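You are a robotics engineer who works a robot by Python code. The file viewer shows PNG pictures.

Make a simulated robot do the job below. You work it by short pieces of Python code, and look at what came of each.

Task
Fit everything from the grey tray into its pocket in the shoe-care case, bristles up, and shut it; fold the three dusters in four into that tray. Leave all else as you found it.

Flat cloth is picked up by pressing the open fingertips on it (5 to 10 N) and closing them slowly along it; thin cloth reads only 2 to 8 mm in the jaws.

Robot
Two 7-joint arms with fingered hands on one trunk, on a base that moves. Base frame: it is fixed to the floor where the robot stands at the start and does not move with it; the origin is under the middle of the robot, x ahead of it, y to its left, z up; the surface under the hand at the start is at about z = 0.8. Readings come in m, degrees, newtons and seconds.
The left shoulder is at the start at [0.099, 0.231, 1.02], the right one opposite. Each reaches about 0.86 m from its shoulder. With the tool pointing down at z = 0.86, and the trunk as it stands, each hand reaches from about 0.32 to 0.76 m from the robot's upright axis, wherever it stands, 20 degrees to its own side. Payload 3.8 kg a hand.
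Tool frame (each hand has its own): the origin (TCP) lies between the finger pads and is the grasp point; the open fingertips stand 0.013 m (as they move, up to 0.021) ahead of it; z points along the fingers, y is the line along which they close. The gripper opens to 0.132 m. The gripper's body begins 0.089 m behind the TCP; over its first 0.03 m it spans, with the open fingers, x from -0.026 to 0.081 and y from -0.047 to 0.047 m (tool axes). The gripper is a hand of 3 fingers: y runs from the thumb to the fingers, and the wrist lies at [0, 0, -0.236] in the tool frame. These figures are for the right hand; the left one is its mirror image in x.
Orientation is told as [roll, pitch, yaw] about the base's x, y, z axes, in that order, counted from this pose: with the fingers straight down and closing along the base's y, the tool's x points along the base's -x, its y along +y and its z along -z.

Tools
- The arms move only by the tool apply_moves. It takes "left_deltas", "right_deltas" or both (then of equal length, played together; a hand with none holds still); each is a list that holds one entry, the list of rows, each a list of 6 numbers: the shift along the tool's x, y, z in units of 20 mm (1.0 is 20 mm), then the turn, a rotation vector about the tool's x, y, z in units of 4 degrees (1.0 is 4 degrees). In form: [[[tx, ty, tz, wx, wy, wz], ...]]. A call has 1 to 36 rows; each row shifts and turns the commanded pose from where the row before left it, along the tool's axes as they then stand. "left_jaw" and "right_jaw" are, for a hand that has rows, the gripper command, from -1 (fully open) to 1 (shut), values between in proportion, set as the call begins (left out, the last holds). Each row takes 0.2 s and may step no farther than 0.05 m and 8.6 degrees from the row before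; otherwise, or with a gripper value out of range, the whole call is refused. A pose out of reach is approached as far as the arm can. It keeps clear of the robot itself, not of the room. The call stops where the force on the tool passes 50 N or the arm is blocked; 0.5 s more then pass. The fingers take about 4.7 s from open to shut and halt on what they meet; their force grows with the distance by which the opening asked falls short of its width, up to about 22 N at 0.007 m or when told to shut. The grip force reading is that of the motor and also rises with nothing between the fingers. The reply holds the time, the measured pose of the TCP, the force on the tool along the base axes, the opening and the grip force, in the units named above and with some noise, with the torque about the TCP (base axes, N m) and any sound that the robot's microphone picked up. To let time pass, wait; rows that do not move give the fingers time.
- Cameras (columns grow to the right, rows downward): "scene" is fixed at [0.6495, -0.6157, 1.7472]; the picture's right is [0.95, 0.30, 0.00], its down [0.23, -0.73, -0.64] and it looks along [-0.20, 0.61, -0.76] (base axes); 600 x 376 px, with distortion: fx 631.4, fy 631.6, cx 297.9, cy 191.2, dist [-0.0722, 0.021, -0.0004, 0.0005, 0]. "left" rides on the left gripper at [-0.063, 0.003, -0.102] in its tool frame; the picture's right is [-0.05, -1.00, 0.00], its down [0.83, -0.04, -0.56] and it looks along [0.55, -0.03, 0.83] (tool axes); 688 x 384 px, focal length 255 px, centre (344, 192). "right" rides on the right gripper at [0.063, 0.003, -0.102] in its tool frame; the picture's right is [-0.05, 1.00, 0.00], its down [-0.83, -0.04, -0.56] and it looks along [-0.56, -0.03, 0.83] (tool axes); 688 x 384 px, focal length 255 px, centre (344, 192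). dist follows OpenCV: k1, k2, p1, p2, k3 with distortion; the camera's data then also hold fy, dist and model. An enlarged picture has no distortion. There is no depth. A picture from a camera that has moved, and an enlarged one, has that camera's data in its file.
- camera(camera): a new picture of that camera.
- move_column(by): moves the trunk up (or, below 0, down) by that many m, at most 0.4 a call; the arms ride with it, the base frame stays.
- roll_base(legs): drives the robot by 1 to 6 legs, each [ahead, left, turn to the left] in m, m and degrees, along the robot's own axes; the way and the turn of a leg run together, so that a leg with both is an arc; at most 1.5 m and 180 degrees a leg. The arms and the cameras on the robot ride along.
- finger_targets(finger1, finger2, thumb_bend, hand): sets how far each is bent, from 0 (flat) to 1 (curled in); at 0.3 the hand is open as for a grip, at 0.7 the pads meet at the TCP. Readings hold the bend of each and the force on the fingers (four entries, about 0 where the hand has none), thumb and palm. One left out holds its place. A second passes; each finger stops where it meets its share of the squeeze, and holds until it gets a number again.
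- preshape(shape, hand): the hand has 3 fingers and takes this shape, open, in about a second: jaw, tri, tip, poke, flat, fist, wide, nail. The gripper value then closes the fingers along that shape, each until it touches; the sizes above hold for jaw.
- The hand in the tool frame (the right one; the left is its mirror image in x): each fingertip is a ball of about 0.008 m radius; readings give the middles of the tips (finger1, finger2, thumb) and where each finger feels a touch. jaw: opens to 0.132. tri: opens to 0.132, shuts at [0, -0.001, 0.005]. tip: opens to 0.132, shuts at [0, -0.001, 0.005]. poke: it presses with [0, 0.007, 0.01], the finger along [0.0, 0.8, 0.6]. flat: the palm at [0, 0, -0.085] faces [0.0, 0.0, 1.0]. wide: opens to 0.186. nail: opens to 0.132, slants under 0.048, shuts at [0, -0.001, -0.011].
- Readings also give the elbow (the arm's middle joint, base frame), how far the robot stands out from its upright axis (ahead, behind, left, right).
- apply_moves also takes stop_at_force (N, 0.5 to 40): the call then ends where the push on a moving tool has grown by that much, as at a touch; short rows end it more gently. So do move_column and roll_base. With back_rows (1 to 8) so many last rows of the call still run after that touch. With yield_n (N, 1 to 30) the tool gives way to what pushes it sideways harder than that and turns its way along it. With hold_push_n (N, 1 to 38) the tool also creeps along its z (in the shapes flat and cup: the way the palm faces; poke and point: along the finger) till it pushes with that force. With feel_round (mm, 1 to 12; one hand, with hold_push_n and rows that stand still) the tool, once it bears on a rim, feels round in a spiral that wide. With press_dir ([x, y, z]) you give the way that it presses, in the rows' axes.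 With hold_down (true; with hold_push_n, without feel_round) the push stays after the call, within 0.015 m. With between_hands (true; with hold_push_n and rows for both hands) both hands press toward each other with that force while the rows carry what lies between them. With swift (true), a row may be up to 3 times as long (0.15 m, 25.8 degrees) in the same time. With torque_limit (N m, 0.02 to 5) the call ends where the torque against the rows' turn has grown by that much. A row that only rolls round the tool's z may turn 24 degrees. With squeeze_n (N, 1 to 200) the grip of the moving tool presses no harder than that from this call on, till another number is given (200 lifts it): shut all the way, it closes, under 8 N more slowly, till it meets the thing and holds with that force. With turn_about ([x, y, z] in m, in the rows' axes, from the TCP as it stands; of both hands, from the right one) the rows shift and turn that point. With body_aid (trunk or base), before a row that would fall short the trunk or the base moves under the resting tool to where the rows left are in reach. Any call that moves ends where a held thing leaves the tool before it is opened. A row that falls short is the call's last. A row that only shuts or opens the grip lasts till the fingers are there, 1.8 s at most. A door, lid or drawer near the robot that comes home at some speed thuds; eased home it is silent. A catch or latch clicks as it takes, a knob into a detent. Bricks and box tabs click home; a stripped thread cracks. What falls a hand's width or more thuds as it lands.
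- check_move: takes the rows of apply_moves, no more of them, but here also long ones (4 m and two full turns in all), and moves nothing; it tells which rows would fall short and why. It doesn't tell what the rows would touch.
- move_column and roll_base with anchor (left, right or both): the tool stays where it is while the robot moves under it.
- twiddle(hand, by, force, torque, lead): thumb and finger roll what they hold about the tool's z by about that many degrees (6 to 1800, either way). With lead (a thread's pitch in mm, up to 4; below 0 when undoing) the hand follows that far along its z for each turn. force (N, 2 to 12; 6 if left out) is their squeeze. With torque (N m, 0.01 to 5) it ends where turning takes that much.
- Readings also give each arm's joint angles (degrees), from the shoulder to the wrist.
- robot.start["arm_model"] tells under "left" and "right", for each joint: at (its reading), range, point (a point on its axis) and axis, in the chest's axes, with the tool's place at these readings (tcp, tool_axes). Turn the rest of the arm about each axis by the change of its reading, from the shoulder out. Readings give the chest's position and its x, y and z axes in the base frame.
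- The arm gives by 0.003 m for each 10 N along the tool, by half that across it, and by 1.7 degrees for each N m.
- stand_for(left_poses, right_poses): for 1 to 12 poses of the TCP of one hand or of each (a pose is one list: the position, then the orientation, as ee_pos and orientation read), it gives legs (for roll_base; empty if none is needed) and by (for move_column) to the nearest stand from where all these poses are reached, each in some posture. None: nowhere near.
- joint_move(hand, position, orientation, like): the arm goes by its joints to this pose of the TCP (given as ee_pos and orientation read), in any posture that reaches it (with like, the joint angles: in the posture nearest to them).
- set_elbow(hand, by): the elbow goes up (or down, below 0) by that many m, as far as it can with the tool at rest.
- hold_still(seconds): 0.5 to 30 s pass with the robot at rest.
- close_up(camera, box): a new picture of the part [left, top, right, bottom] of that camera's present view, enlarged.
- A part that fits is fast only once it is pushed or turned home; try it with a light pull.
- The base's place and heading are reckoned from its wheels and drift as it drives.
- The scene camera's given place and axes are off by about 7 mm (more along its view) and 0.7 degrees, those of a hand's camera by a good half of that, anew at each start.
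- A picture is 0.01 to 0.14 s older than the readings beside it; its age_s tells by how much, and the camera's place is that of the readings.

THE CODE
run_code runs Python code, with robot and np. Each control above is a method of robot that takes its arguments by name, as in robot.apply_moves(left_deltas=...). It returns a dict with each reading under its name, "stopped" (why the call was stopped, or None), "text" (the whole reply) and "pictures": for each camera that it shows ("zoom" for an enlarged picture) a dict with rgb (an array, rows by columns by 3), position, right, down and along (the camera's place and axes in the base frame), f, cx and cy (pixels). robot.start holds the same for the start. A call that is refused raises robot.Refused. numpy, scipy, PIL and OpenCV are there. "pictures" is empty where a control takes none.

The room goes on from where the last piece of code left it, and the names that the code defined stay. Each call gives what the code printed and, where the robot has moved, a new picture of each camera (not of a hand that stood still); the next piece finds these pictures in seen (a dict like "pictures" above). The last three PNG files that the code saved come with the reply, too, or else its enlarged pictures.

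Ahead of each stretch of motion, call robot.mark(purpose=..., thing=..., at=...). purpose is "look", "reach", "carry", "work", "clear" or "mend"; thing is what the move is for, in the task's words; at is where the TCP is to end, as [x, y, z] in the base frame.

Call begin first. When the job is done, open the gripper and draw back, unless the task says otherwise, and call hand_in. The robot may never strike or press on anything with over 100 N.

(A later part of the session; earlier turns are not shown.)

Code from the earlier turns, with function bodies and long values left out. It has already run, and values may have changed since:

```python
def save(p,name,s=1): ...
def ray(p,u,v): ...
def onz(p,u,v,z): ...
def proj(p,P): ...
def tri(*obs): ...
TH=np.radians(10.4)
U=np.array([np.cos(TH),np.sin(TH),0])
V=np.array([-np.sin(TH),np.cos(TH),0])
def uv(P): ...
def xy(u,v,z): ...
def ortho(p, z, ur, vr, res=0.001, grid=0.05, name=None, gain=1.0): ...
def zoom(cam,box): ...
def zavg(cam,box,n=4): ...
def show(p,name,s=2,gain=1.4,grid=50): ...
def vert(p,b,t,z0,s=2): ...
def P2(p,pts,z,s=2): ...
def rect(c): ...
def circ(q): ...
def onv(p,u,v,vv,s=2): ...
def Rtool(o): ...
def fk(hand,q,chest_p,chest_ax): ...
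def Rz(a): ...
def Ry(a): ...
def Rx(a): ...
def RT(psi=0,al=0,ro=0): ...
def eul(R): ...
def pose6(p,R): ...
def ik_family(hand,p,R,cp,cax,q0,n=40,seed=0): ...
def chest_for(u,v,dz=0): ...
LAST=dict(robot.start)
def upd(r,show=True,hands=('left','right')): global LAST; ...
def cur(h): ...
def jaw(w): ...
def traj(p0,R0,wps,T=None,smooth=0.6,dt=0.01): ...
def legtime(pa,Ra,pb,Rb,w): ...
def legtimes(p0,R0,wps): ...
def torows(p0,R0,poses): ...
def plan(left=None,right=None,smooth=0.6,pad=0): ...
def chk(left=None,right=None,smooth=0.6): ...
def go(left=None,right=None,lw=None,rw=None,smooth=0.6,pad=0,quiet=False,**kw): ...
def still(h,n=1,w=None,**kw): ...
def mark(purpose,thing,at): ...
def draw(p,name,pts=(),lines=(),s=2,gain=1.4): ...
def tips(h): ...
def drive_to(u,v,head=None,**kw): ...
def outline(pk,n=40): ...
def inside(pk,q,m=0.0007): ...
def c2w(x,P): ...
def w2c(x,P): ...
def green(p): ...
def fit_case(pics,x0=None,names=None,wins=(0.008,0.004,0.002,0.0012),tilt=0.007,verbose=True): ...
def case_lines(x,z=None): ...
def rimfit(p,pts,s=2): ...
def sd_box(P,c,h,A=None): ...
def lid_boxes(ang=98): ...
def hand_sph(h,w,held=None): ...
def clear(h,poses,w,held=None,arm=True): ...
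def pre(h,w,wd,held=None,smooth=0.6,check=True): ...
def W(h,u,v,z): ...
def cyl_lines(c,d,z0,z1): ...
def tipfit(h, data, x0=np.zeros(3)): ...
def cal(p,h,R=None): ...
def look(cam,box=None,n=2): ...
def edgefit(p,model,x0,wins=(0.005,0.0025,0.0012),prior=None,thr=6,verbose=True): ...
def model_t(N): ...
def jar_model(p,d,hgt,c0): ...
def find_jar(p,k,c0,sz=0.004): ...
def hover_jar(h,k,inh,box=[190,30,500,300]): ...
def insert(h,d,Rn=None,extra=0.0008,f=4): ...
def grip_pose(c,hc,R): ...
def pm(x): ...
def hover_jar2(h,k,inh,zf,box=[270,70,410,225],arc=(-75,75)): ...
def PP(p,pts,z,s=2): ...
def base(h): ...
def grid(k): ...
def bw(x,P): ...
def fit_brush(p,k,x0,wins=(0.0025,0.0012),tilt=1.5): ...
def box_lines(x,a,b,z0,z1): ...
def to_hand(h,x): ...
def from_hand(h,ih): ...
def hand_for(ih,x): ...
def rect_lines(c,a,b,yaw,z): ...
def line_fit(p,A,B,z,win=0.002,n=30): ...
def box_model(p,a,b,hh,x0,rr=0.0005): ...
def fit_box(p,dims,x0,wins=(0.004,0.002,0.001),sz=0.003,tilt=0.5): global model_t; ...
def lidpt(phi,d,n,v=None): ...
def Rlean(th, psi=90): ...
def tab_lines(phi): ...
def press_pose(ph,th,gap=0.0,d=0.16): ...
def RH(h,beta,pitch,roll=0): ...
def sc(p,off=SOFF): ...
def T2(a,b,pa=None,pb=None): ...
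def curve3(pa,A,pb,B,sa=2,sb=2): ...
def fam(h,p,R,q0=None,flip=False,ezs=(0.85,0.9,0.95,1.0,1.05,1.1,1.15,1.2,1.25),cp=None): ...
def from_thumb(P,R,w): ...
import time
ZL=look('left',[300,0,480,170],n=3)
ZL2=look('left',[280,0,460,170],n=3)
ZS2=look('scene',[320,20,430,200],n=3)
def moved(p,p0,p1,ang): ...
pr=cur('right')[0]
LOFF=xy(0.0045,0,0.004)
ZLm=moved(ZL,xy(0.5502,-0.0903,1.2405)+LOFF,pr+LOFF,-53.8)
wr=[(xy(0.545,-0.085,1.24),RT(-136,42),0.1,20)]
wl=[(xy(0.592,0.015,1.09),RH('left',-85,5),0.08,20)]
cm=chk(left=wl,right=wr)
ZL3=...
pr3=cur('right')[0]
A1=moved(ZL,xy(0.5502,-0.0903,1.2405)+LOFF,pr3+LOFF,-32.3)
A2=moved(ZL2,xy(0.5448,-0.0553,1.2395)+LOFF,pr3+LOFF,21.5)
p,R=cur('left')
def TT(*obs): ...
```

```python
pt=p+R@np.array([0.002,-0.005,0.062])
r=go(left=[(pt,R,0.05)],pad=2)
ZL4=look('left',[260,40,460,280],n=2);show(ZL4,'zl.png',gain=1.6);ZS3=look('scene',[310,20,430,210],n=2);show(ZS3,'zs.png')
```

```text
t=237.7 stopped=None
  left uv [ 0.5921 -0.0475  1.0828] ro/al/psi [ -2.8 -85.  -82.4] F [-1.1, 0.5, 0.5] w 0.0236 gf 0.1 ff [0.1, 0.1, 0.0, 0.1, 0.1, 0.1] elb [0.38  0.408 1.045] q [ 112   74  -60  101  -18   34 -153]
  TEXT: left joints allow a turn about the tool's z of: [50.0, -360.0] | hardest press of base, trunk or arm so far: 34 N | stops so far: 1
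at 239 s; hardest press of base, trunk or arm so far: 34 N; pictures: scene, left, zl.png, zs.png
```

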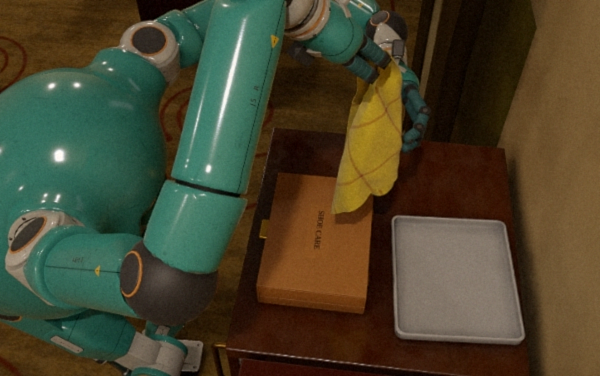

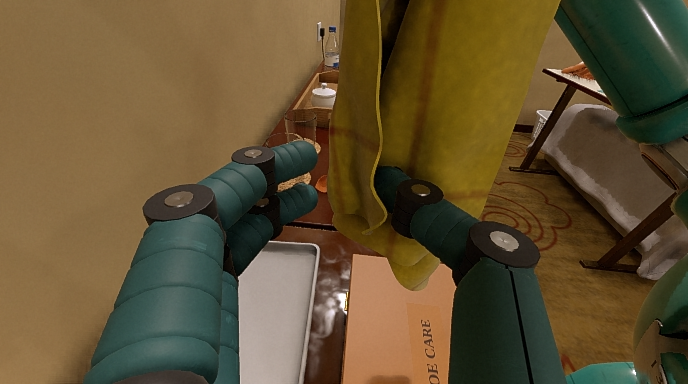

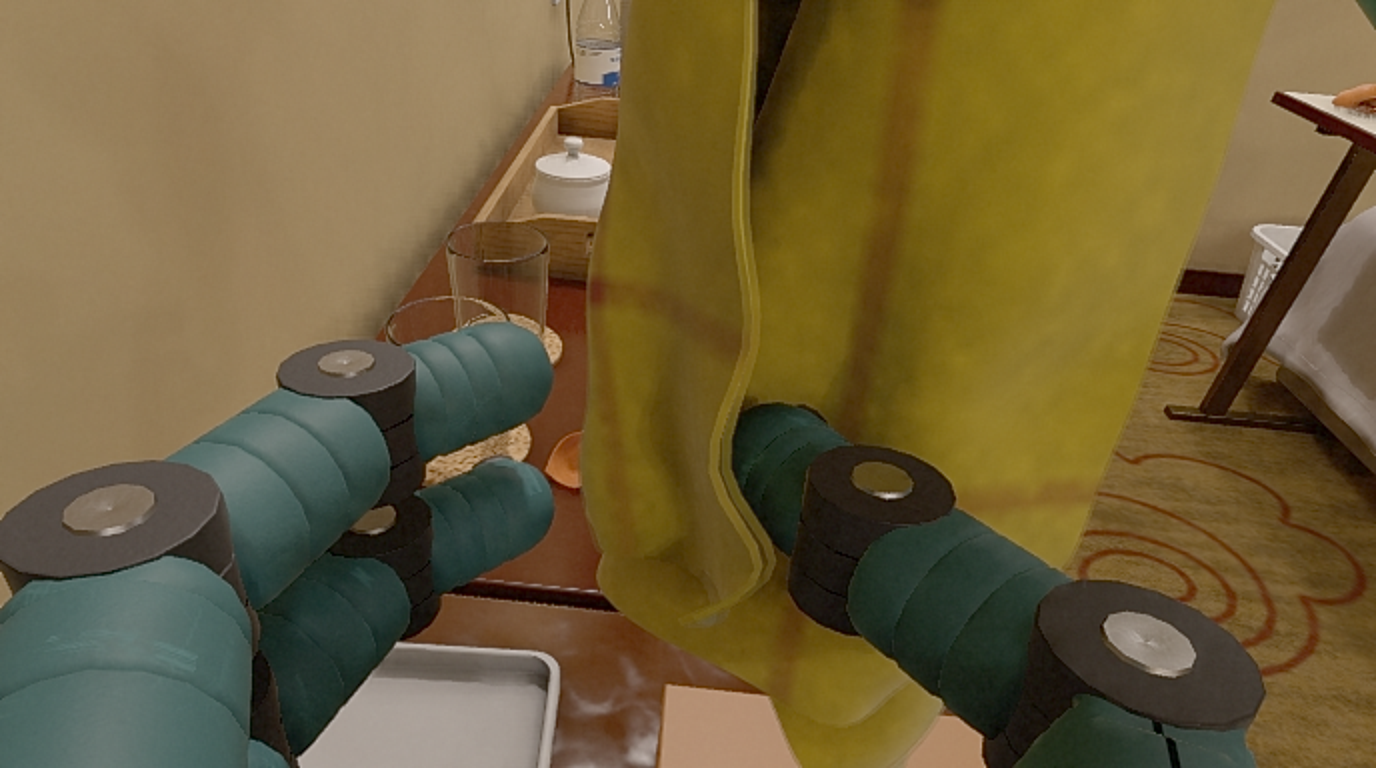

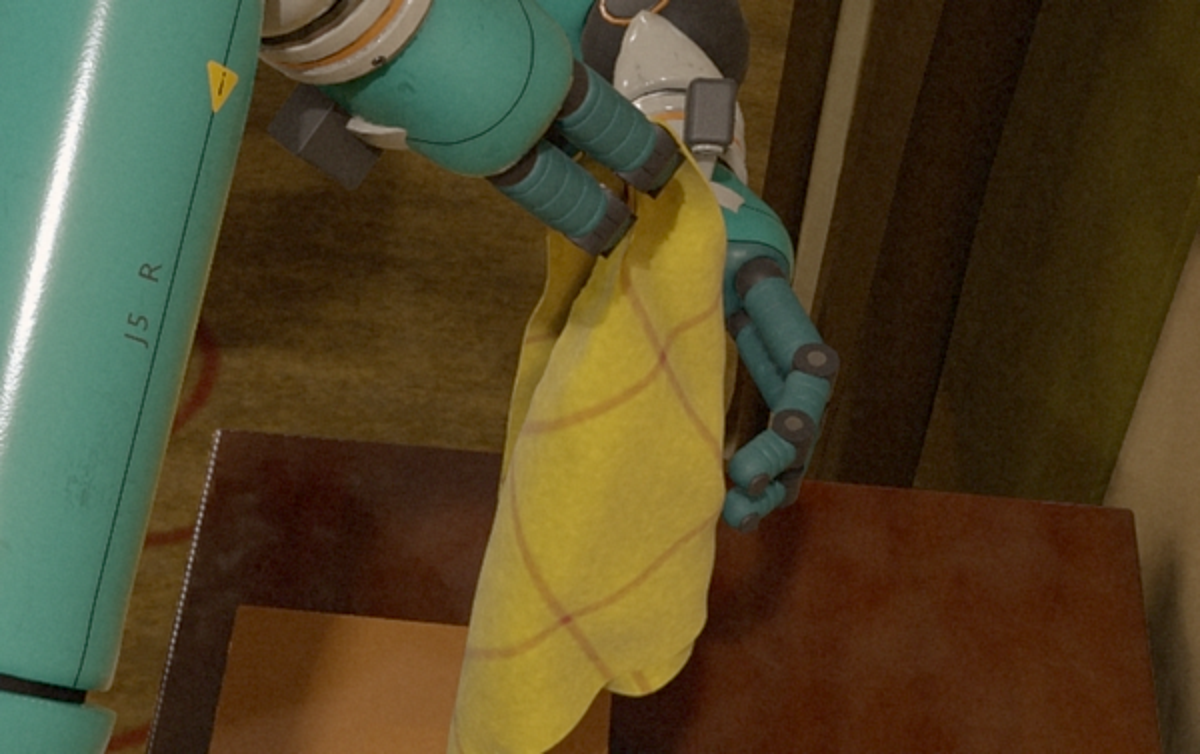

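```python
p,R=cur('left');ZL4=look('left',[260,40,460,280],n=1);show(ZL4,'zl.png',gain=1.6)
for n,px,z in (('bulge',(768,558),1.0846),('tip',(690,617),1.0747),('stripe end',(745,352),1.1123),('cross',(597,292),1.100),('bottom',(615,555),1.057)):
    X=onz(ZL4,px[0]/2,px[1]/2,z);print(n,np.round(uv(X),4),np.round(R.T@(X-p),4))
```

```text
bulge [ 0.574  -0.0325  1.0846] [-0.0003 -0.0167 -0.0165]
tip [ 0.583  -0.0301  1.0747] [ 0.0097 -0.0076 -0.0173]
stripe end [ 0.5808 -0.0352  1.1123] [-0.0282 -0.0104 -0.0157]
cross [ 0.6015 -0.0723  1.1   ] [-0.0194  0.0073  0.0239]
bottom [ 0.5955 -0.0591  1.057 ] [0.0247 0.0026 0.0141]
at 240 s; hardest press of base, trunk or arm so far: 34 N; pictures: zl.png
```

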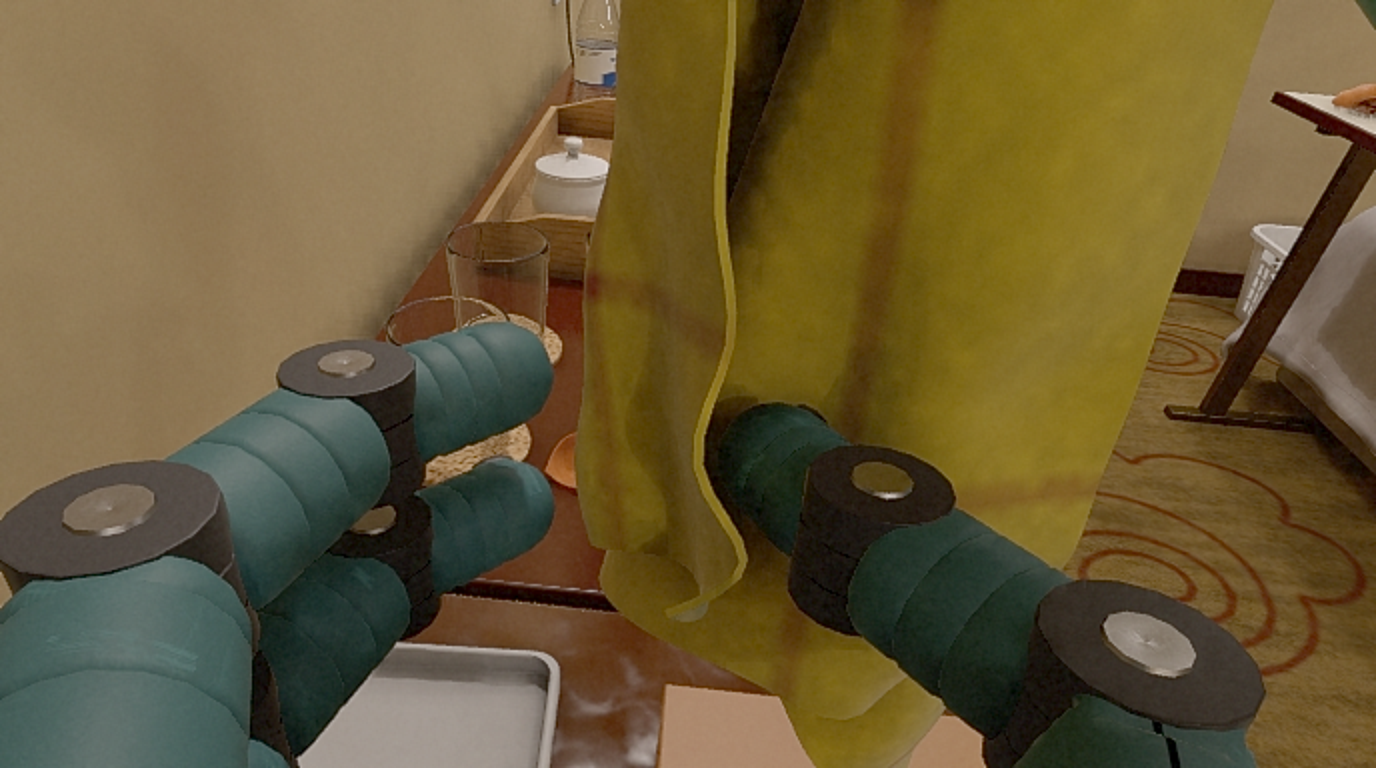

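```python
r=still('left',1,w=0,squeeze_n=15)
print(LAST['left_fingertips'])
L5=look('left');show(L5,'l.png')
wl=[(xy(0.56,0.02,1.11),RT(-88,-58),0.10,35),(xy(0.475,0.072,1.135),RT(-90,-22),0.10,35)]
wr=[(xy(0.52,-0.105,1.20),RT(-115,35),0.10,35),(xy(0.47,-0.122,1.131),RT(-90,25),0.10,35)]
cm=chk(left=wl,right=wr)
```

```text
t=240.9 stopped=None
  left uv [ 0.592  -0.0474  1.0829] ro/al/psi [ -2.7 -85.  -82.5] F [-1.0, 0.4, 0.3] w 0.0 gf 10.2 ff [0.0, 0.0, 0.0, 0.1, 0.1, 0.1] elb [0.379 0.408 1.045] q [ 112   74  -60  101  -17   34 -153]
  TEXT: left joints allow a turn about the tool's z of: [50.0, -360.0] | hardest press of base, trunk or arm so far: 34 N | stops so far: 1
[[-0.0121, 0.0061, 0.0073], [0.012, 0.0061, 0.0075], [0.0004, -0.0092, 0.0062]]
13 rows: every row is in reach
left fingertips at the last pose, as now bent (base frame): [[0.46, 0.144, 1.133], [0.456, 0.166, 1.124], [0.448, 0.154, 1.129]]
right fingertips at the last pose, as now bent (base frame): [[0.486, -0.022, 1.129], [0.488, -0.044, 1.121], [0.48, -0.035, 1.126]]
at 242 s; hardest press of base, trunk or arm so far: 34 N; pictures: scene, left, l.png
```

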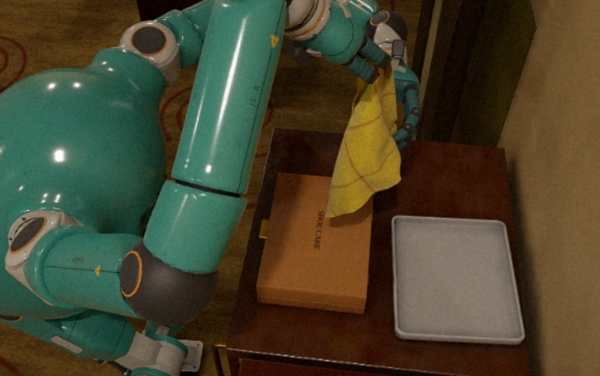

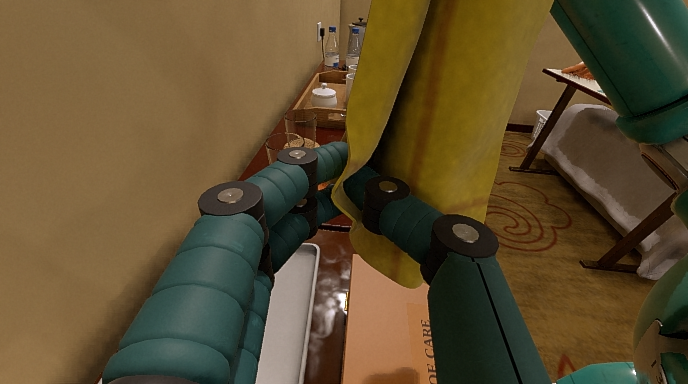

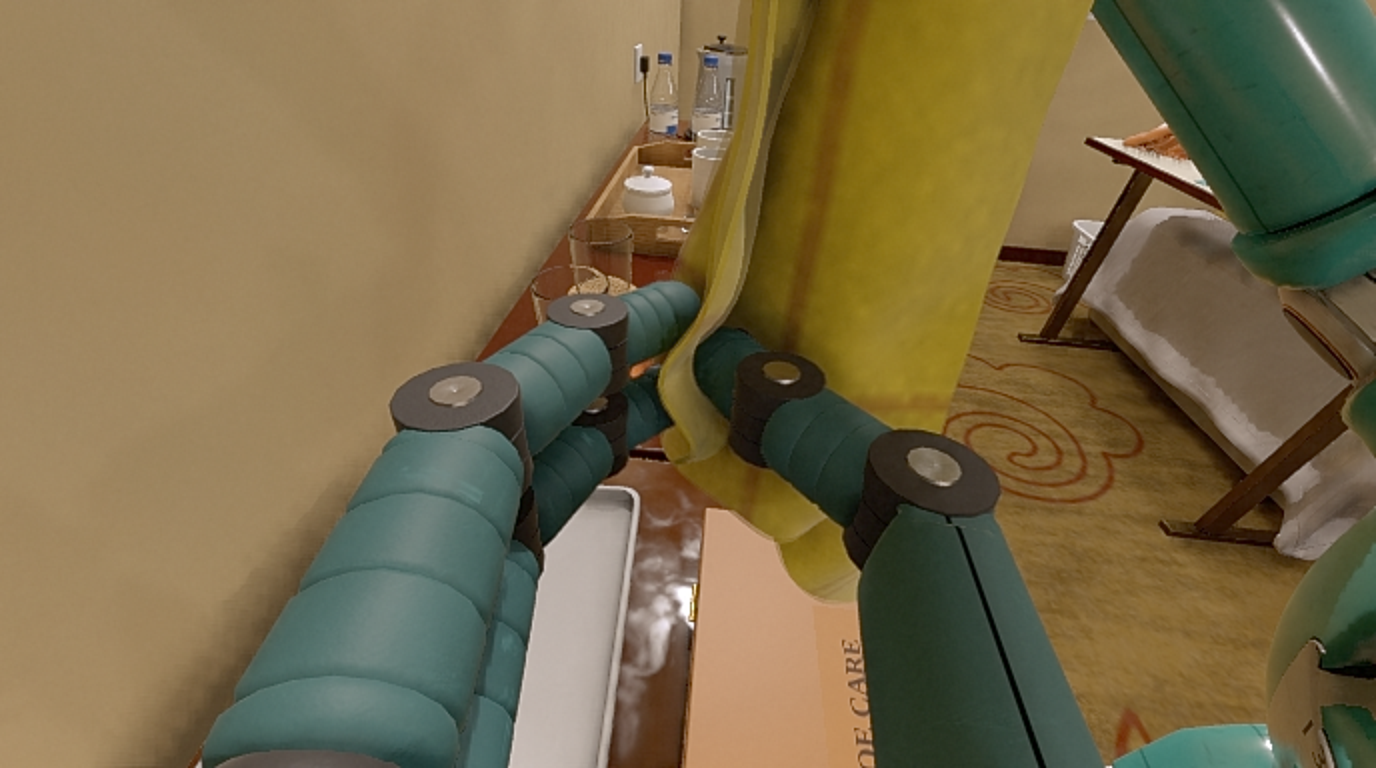

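```python
mark('work','yellow duster',wl[-1][0])
r=go(left=wl,right=wr,pad=2)
print(LAST['left_fingertips'],LAST['right_fingertips'])
S=look('scene');L5=look('left');R5=look('right');show(S,'s.png');show(L5,'l.png');show(R5,'r.png')
```

```text
t=244.8 stopped=None
  left uv [0.4751 0.0723 1.1345] ro/al/psi [  0.1 -22.3 -90.1] F [0.0, 0.0, -0.2] w 0.0 gf 15.5 ff [0.0, 0.0, 0.0, 0.0, 0.0, 0.0] elb [0.334 0.376 1.198] q [ 157   74  -77   92  -44   98 -115]
  right uv [ 0.4703 -0.1234  1.1305] ro/al/psi [  0.2  24.9 -89.9] F [0.0, -0.2, -0.1] w 0.0 gf 14.2 ff [0.0, 0.0, 0.0, 0.0, 0.0, 0.0] elb [ 0.385 -0.438  1.155] q [ 140   66  -50   94  127 -103   78]
  TEXT: left joints allow a turn about the tool's z of: [60.0, -290.0] | right joints allow a turn about the tool's z of: [100.0, -250.0] | hardest press of base, trunk or arm so far: 34 N | stops so far: 1
[[-0.0116, 0.0032, 0.0062], [0.0124, 0.0018, 0.0055], [-0.0001, -0.0058, 0.0053]] [[0.0129, 0.0036, 0.0078], [-0.0124, 0.0027, 0.0052], [-0.0002, -0.0053, 0.0037]]
at 245 s; hardest press of base, trunk or arm so far: 34 N; pictures: scene, right, left, s.png, l.png, r.png
```

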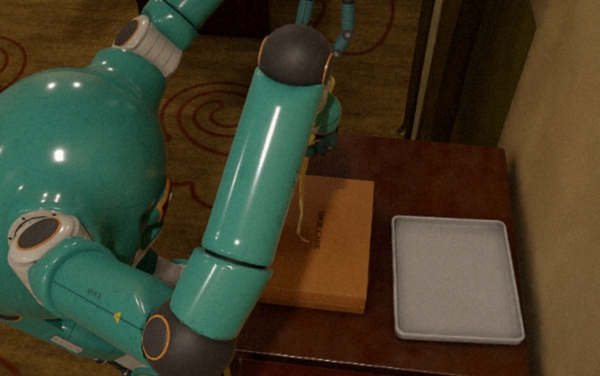

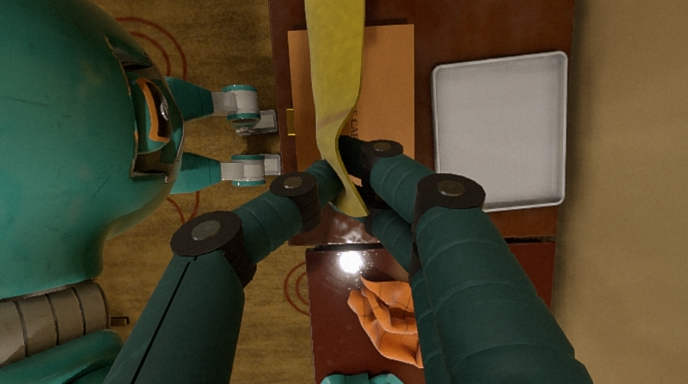

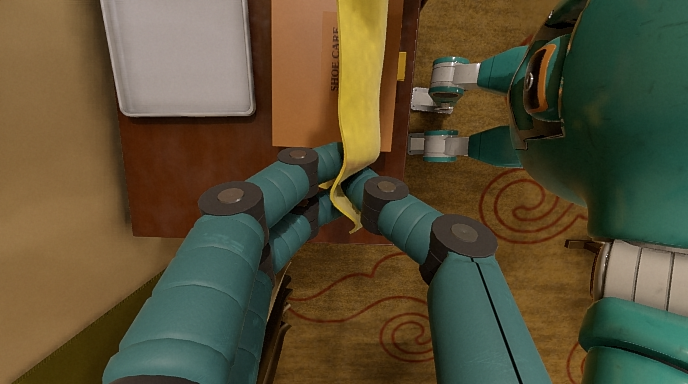

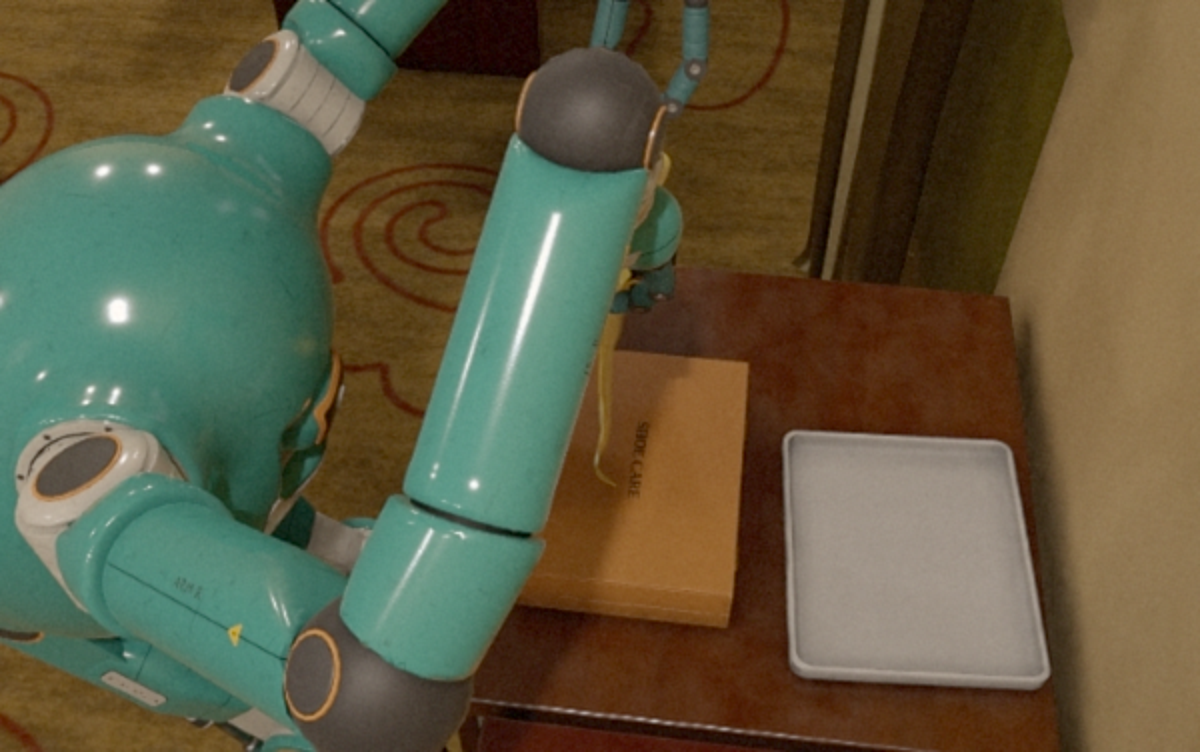

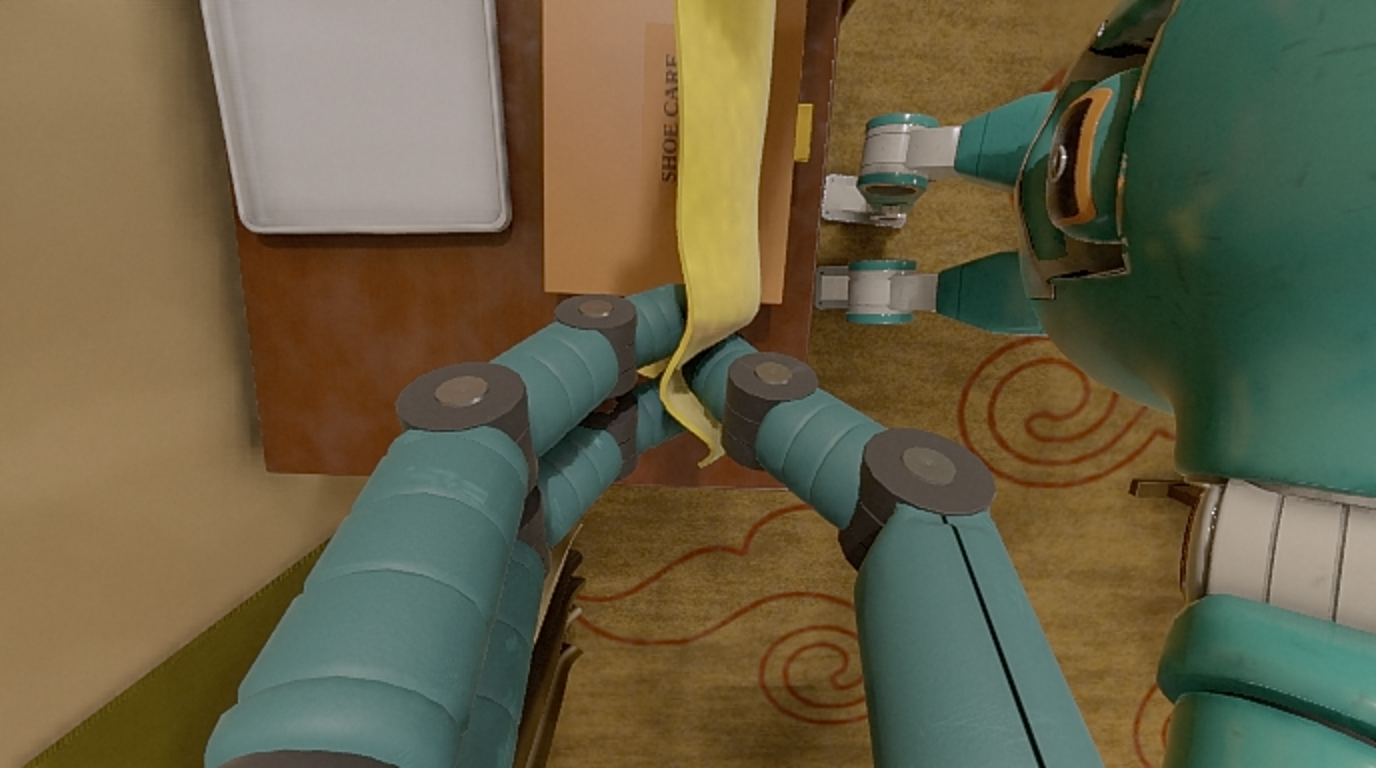

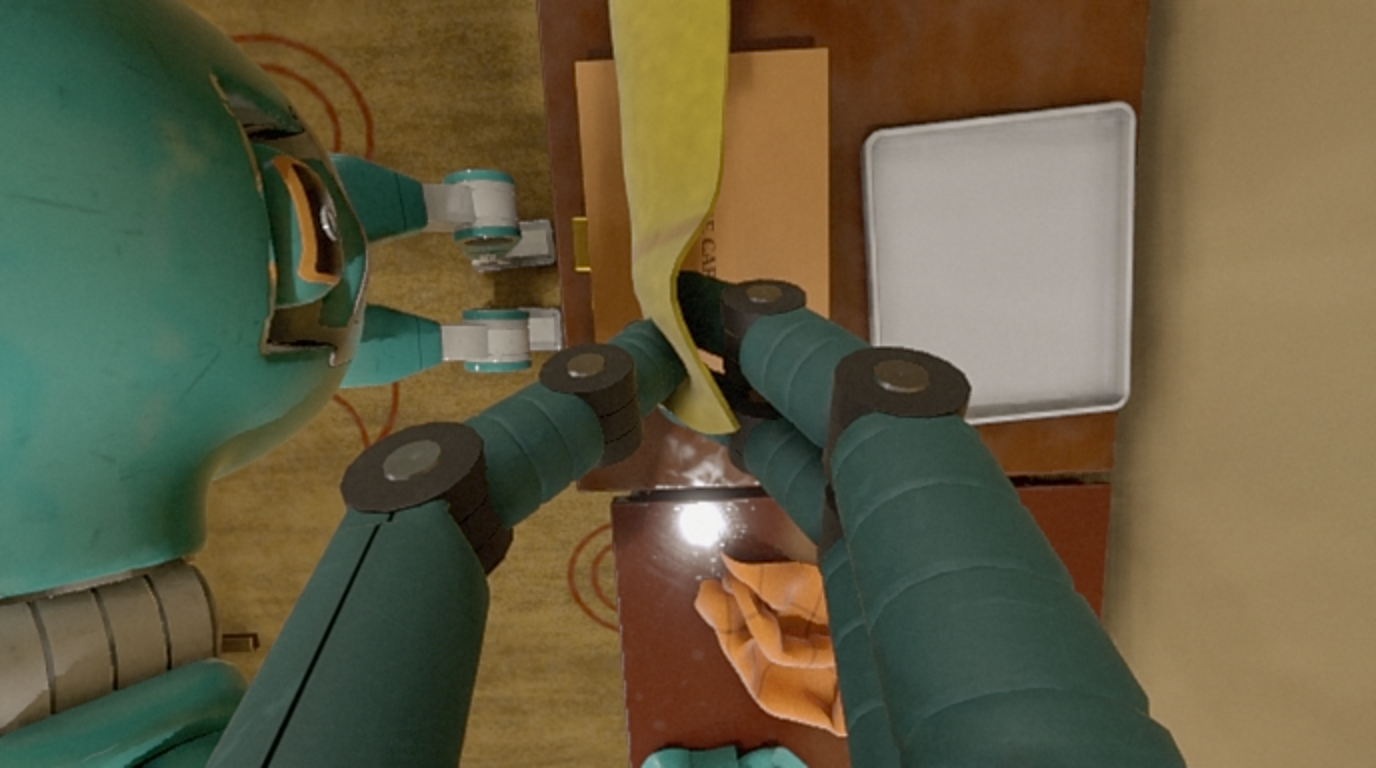

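```python
ZS=look('scene',[270,140,350,260],n=2);show(ZS,'zs.png',gain=1.6)
S0=sc(S)
for px in ((612,485),(597,463),(603,440)):
    o,d=ray(S0,px[0]/2,px[1]/2)
    print(px,[np.round(uv(o+d*(v_-uv(o)[1])/(d@V)),3).tolist() for v_ in (-0.12,-0.135,-0.15)])
```

```text
(612, 485) [[0.469, -0.12, 0.893], [0.471, -0.135, 0.914], [0.472, -0.15, 0.935]]
(597, 463) [[0.456, -0.12, 0.921], [0.458, -0.135, 0.942], [0.46, -0.15, 0.962]]
(603, 440) [[0.461, -0.12, 0.953], [0.463, -0.135, 0.972], [0.465, -0.15, 0.992]]
at 248 s; hardest press of base, trunk or arm so far: 34 N; pictures: zs.png
```

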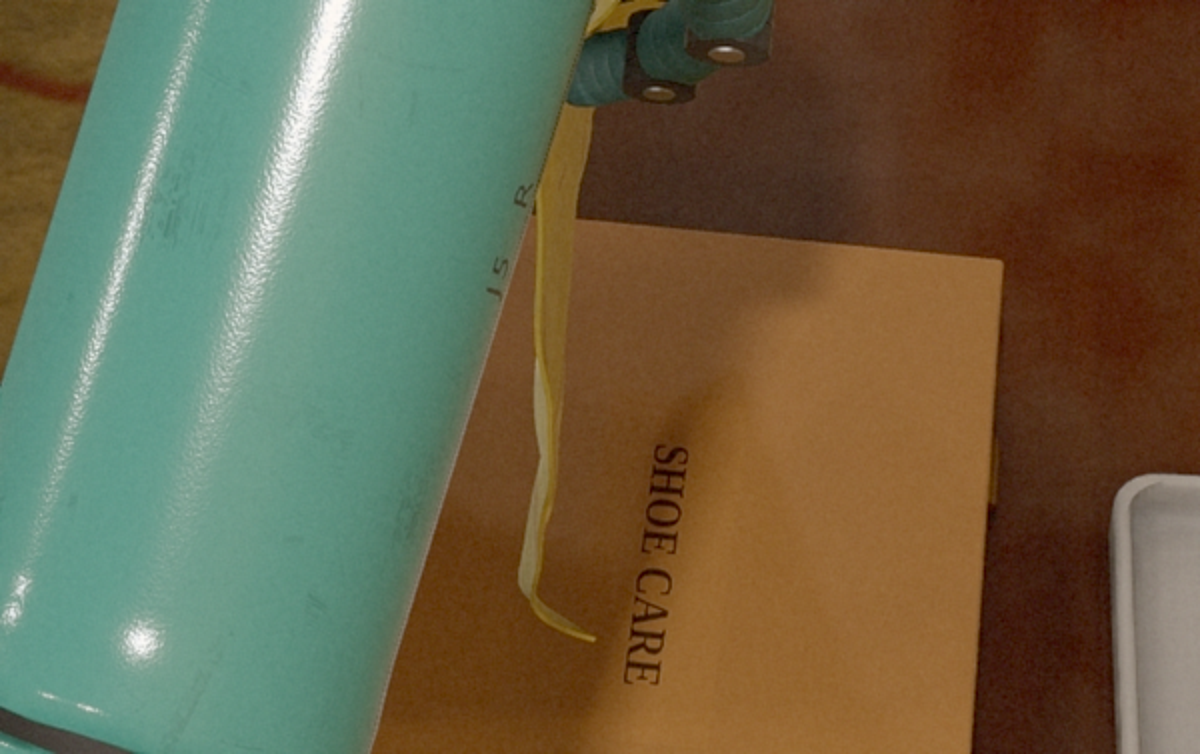

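```python
ZC={'left':0.860,'right':0.856};DU={'left':0.0045,'right':0.0}
def Rw(h,lam,tau=0):
    "both hands down, closing along u; wrist leans outward by lam and toward +u by tau"
    T=Rz(np.degrees(TH));return T@Ry(tau)@T.T@RT(-90,-lam if h=='left' else lam)
def pair(pts,vl,vr,sp=0.08,lam=(22,25),z0=ZC):
    wl=[(xy(p[0]+DU['left'],vl,z0['left']+p[1]),Rw('left',lam[0],p[2] if len(p)>2 else 0),p[3] if len(p)>3 else sp) for p in pts]
    wr=[(xy(p[0]+DU['right'],vr,z0['right']+p[1]),Rw('right',lam[1],p[2] if len(p)>2 else 0),p[3] if len(p)>3 else sp) for p in pts]
    return wl,wr
wl,wr=pair([(0.53,0.268,0,0.09),(0.568,0.25,0,0.06),(0.565,0.231,0,0.04),(0.55,0.217,0,0.05),(0.525,0.196),(0.495,0.167),(0.455,0.127),(0.425,0.099)],0.079,-0.123,sp=0.07)
cm=chk(left=wl,right=wr)
if 'every row' in cm['text']:
    mark('work','yellow duster',wl[-1][0])
    r=go(left=wl,right=wr)
    S=look('scene');L5=look('left');R5=look('right');show(S,'s.png');show(L5,'l.png');show(R5,'r.png')
```

```text
27 rows: every row is in reach
left fingertips at the last pose, as now bent (base frame): [[0.414, 0.143, 0.958], [0.409, 0.165, 0.95], [0.403, 0.153, 0.954]]
right fingertips at the last pose, as now bent (base frame): [[0.441, -0.03, 0.954], [0.445, -0.052, 0.945], [0.436, -0.043, 0.952]]
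t=253.4 stopped=None
  left uv [0.4302 0.0786 0.9588] ro/al/psi [  0.2 -21.8 -90. ] F [0.2, -0.7, -0.3] w 0.0 gf 14.7 ff [0.0, 0.0, 0.0, 0.0, 0.0, 0.1] elb [0.311 0.437 1.136] q [ 141   88  -79  127  -54   75 -109]
  right uv [ 0.4253 -0.1223  0.9548] ro/al/psi [ -0.1  25.  -89.9] F [-0.3, 0.8, 0.2] w 0.0 gf 15.5 ff [0.0, 0.1, 0.1, 0.1, 0.1, 0.0] elb [ 0.364 -0.502  1.081] q [119  77 -52 127 119 -80  83]
  TEXT: left joints allow a turn about the tool's z of: [60.0, -290.0] | right joints allow a turn about the tool's z of: [90.0, -260.0] | hardest press of base, trunk or arm so far: 34 N | stops so far: 1
at 254 s; hardest press of base, trunk or arm so far: 34 N; pictures: scene, right, left, s.png, l.png, r.png
```

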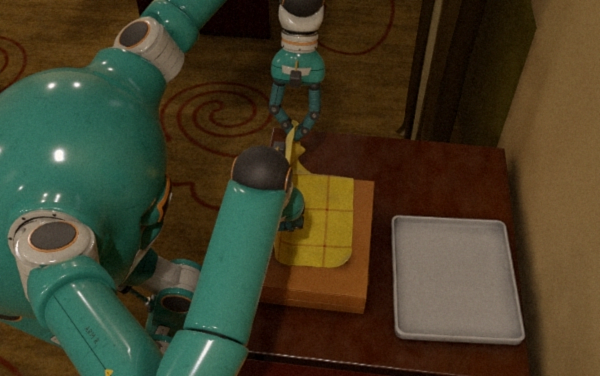

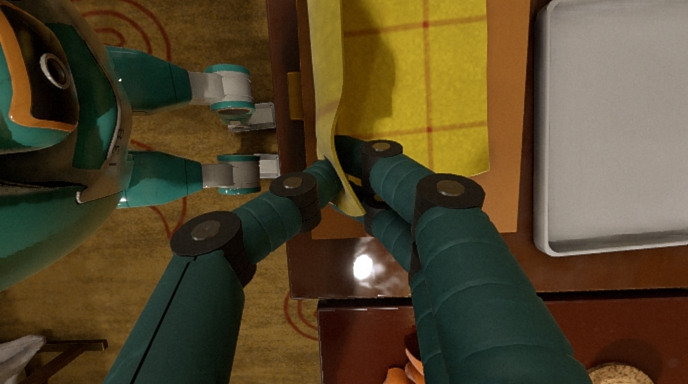

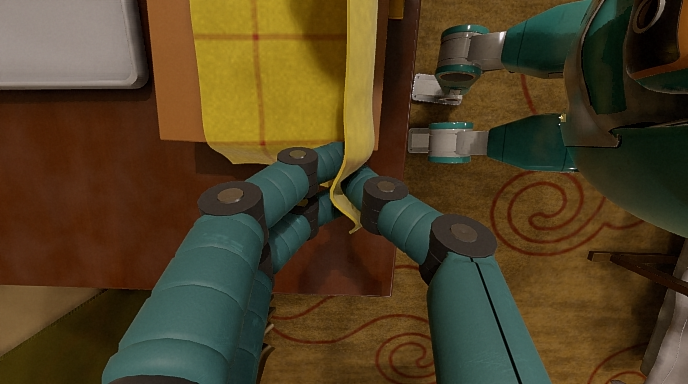

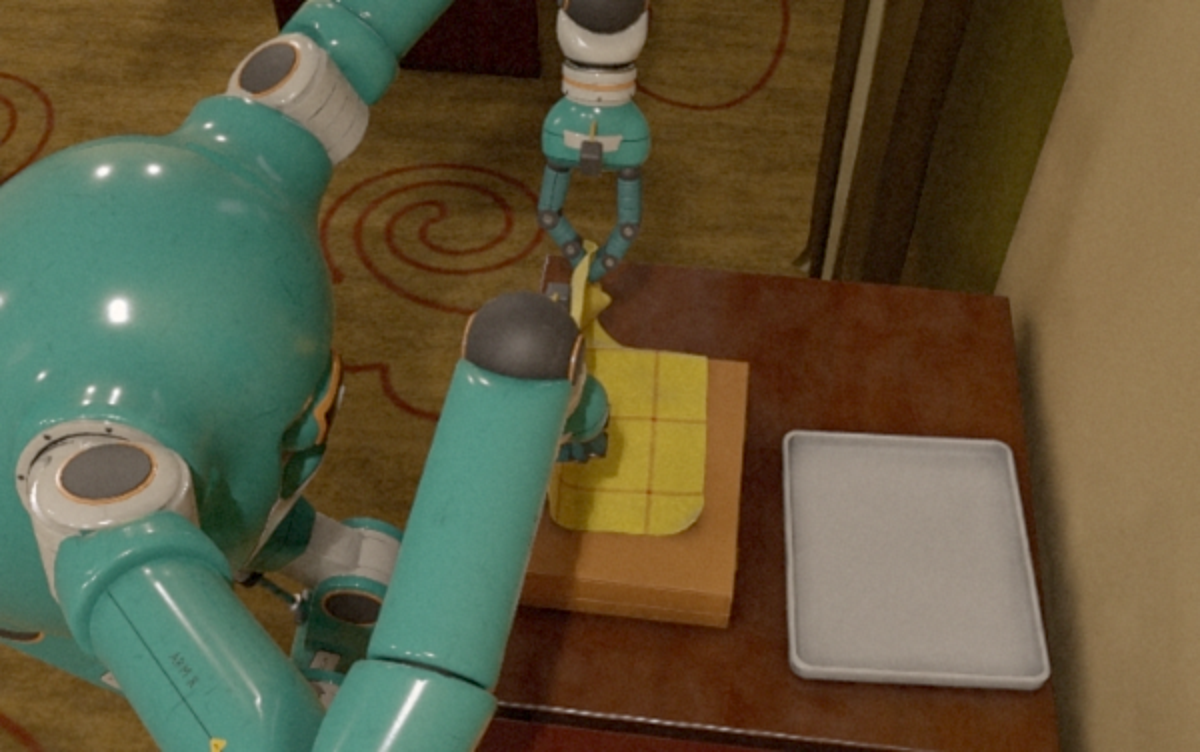

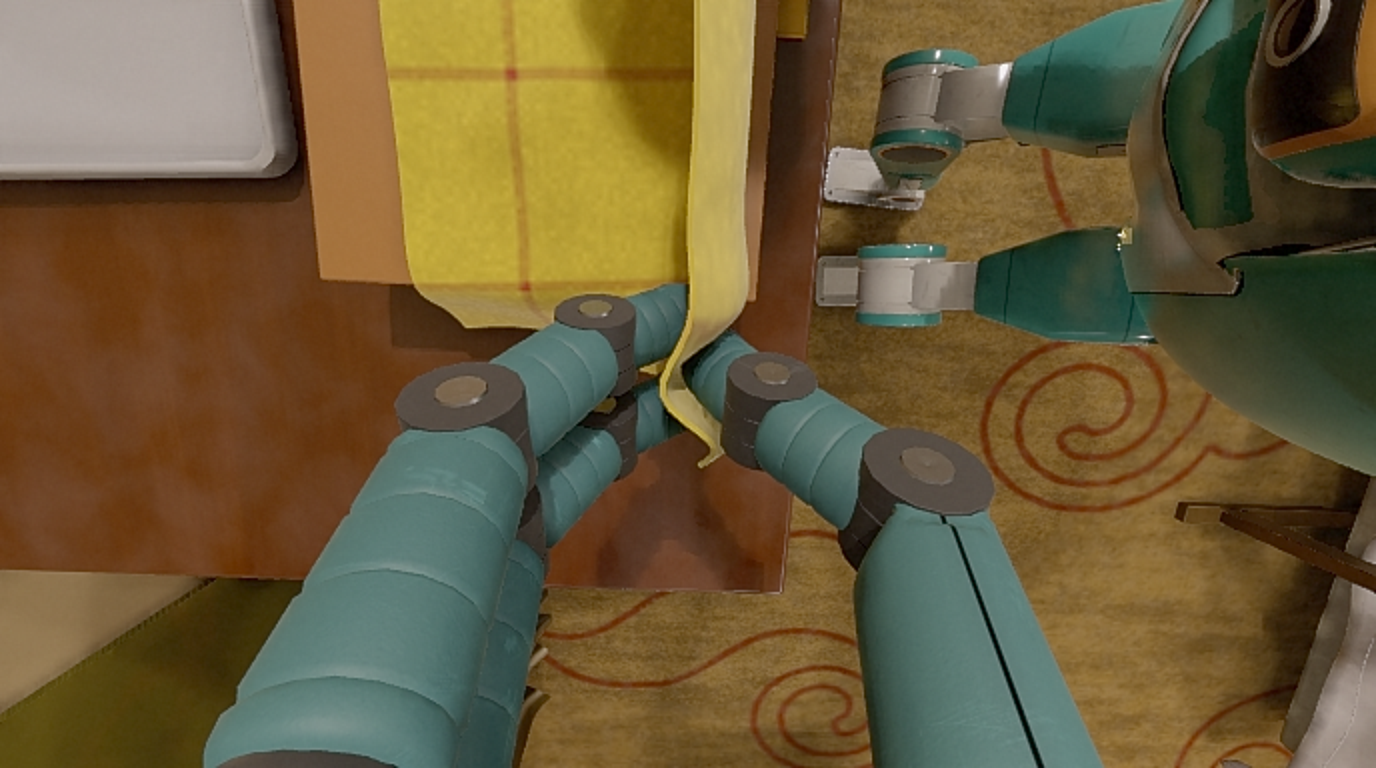

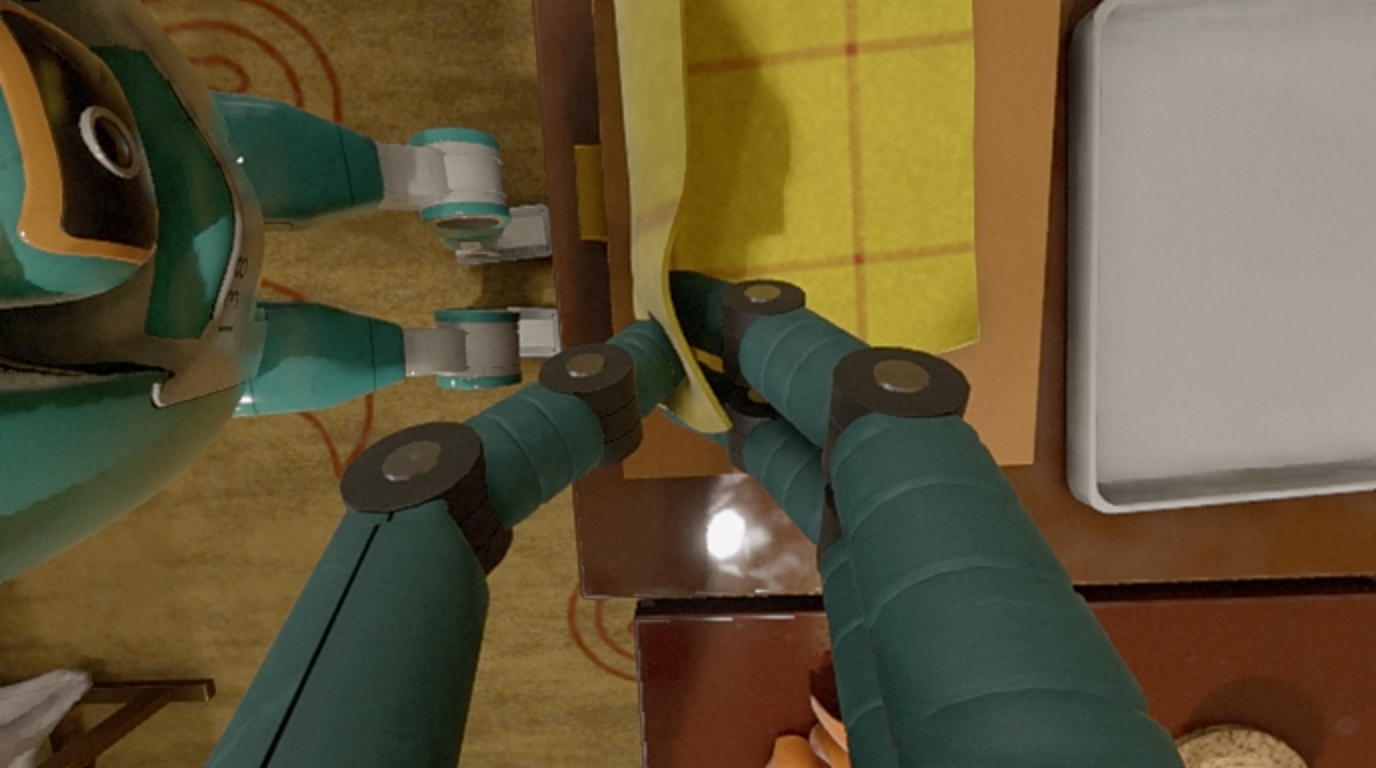

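```python
print('R',P2(R5,[(972,37),(975,247),(979,341),(851,49),(858,259),(1033,462),(625,478)],ZC['right']+0.002))
print('L',P2(L5,[(388,74),(410,280),(511,74),(524,287),(320,279)],ZC['left']+0.002))
print('S',P2(sc(S),[(706,356),(706,422),(703,492),(654,419),(649,491),(646,534),(748,363)],ZC['right']+0.002))
for z in (0.86,0.845,0.83,0.82): print(z,P2(L5,[(466,327),(540,327)],z))
```

```text
R [[ 0.5368 -0.0161  0.858 ]
 [ 0.5411 -0.0926  0.858 ]
 [ 0.5442 -0.13    0.858 ]
 [ 0.4919 -0.0178  0.858 ]
 [ 0.4951 -0.0952  0.858 ]
 [ 0.5688 -0.1819  0.858 ]
 [ 0.3961 -0.183   0.858 ]]
L [[ 0.5451 -0.0132  0.862 ]
 [ 0.5417  0.0622  0.862 ]
 [ 0.4994 -0.0158  0.862 ]
 [ 0.4959  0.0627  0.862 ]
 [ 0.5776  0.0636  0.862 ]]
S [[ 0.5362  0.0629  0.858 ]
 [ 0.5418 -0.0158  0.858 ]
 [ 0.5448 -0.0927  0.858 ]
 [ 0.4952 -0.0184  0.858 ]
 [ 0.4986 -0.0975  0.858 ]
 [ 0.5006 -0.1416  0.858 ]
 [ 0.5757  0.0592  0.858 ]]
0.86 [[0.5208 0.0804 0.86  ]
 [0.4901 0.0789 0.86  ]]
0.845 [[0.5269 0.0822 0.845 ]
 [0.4941 0.0806 0.845 ]]
0.83 [[0.5331 0.084  0.83  ]
 [0.4981 0.0823 0.83  ]]
0.82 [[0.5372 0.0851 0.82  ]
 [0.5008 0.0834 0.82  ]]
at 254 s; hardest press of base, trunk or arm so far: 34 N; pictures: none, as the robot has not moved
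```

```python
wl,wr=pair([(0.445,0.094,8),(0.475,0.075,20),(0.498,0.052,30),(0.511,0.033,35)],0.078,-0.122,sp=0.05)
wl=[(p-0.004*U*i/3,R,s,25) for i,(p,R,s) in enumerate(wl)];wr=[(p,R,s,25) for p,R,s in wr]
cm=chk(left=wl,right=wr)
if 'every row' in cm['text']:
    mark('work','yellow duster',wl[-1][0])
    r=go(left=wl,right=wr)
    S=look('scene',[240,130,400,300]);L5=look('left');R5=look('right');show(S,'s.png');show(L5,'l.png');show(R5,'r.png')
```

```text
15 rows: every row is in reach
left fingertips at the last pose, as now bent (base frame): [[0.493, 0.156, 0.89], [0.484, 0.178, 0.884], [0.482, 0.166, 0.893]]
right fingertips at the last pose, as now bent (base frame): [[0.524, -0.015, 0.887], [0.523, -0.037, 0.879], [0.519, -0.028, 0.889]]
t=256.9 stopped=None
  left uv [0.5115 0.0779 0.8925] ro/al/psi [-37.  -18.2 -77. ] F [0.7, -0.9, -0.5] w 0.0 gf 15.2 ff [0.0, 0.1, 0.1, 0.0, 0.1, 0.1] elb [0.409 0.359 1.085] q [ 128   66  -89   85  -36   93 -128]
  right uv [ 0.5105 -0.1227  0.8893] ro/al/psi [ -37.2   20.2 -104.5] F [-0.4, 0.0, 0.0] w 0.0 gf 15.2 ff [0.0, 0.0, 0.0, 0.0, 0.0, 0.0] elb [ 0.426 -0.432  1.013] q [111  58 -60  85 131 -98  66]
  TEXT: left joints allow a turn about the tool's z of: [50.0, -330.0] | right joints allow a turn about the tool's z of: [130.0, -250.0] | hardest press of base, trunk or arm so far: 34 N | stops so far: 1
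at 257 s; hardest press of base, trunk or arm so far: 34 N; pictures: scene, right, left, s.png, l.png, r.png
```

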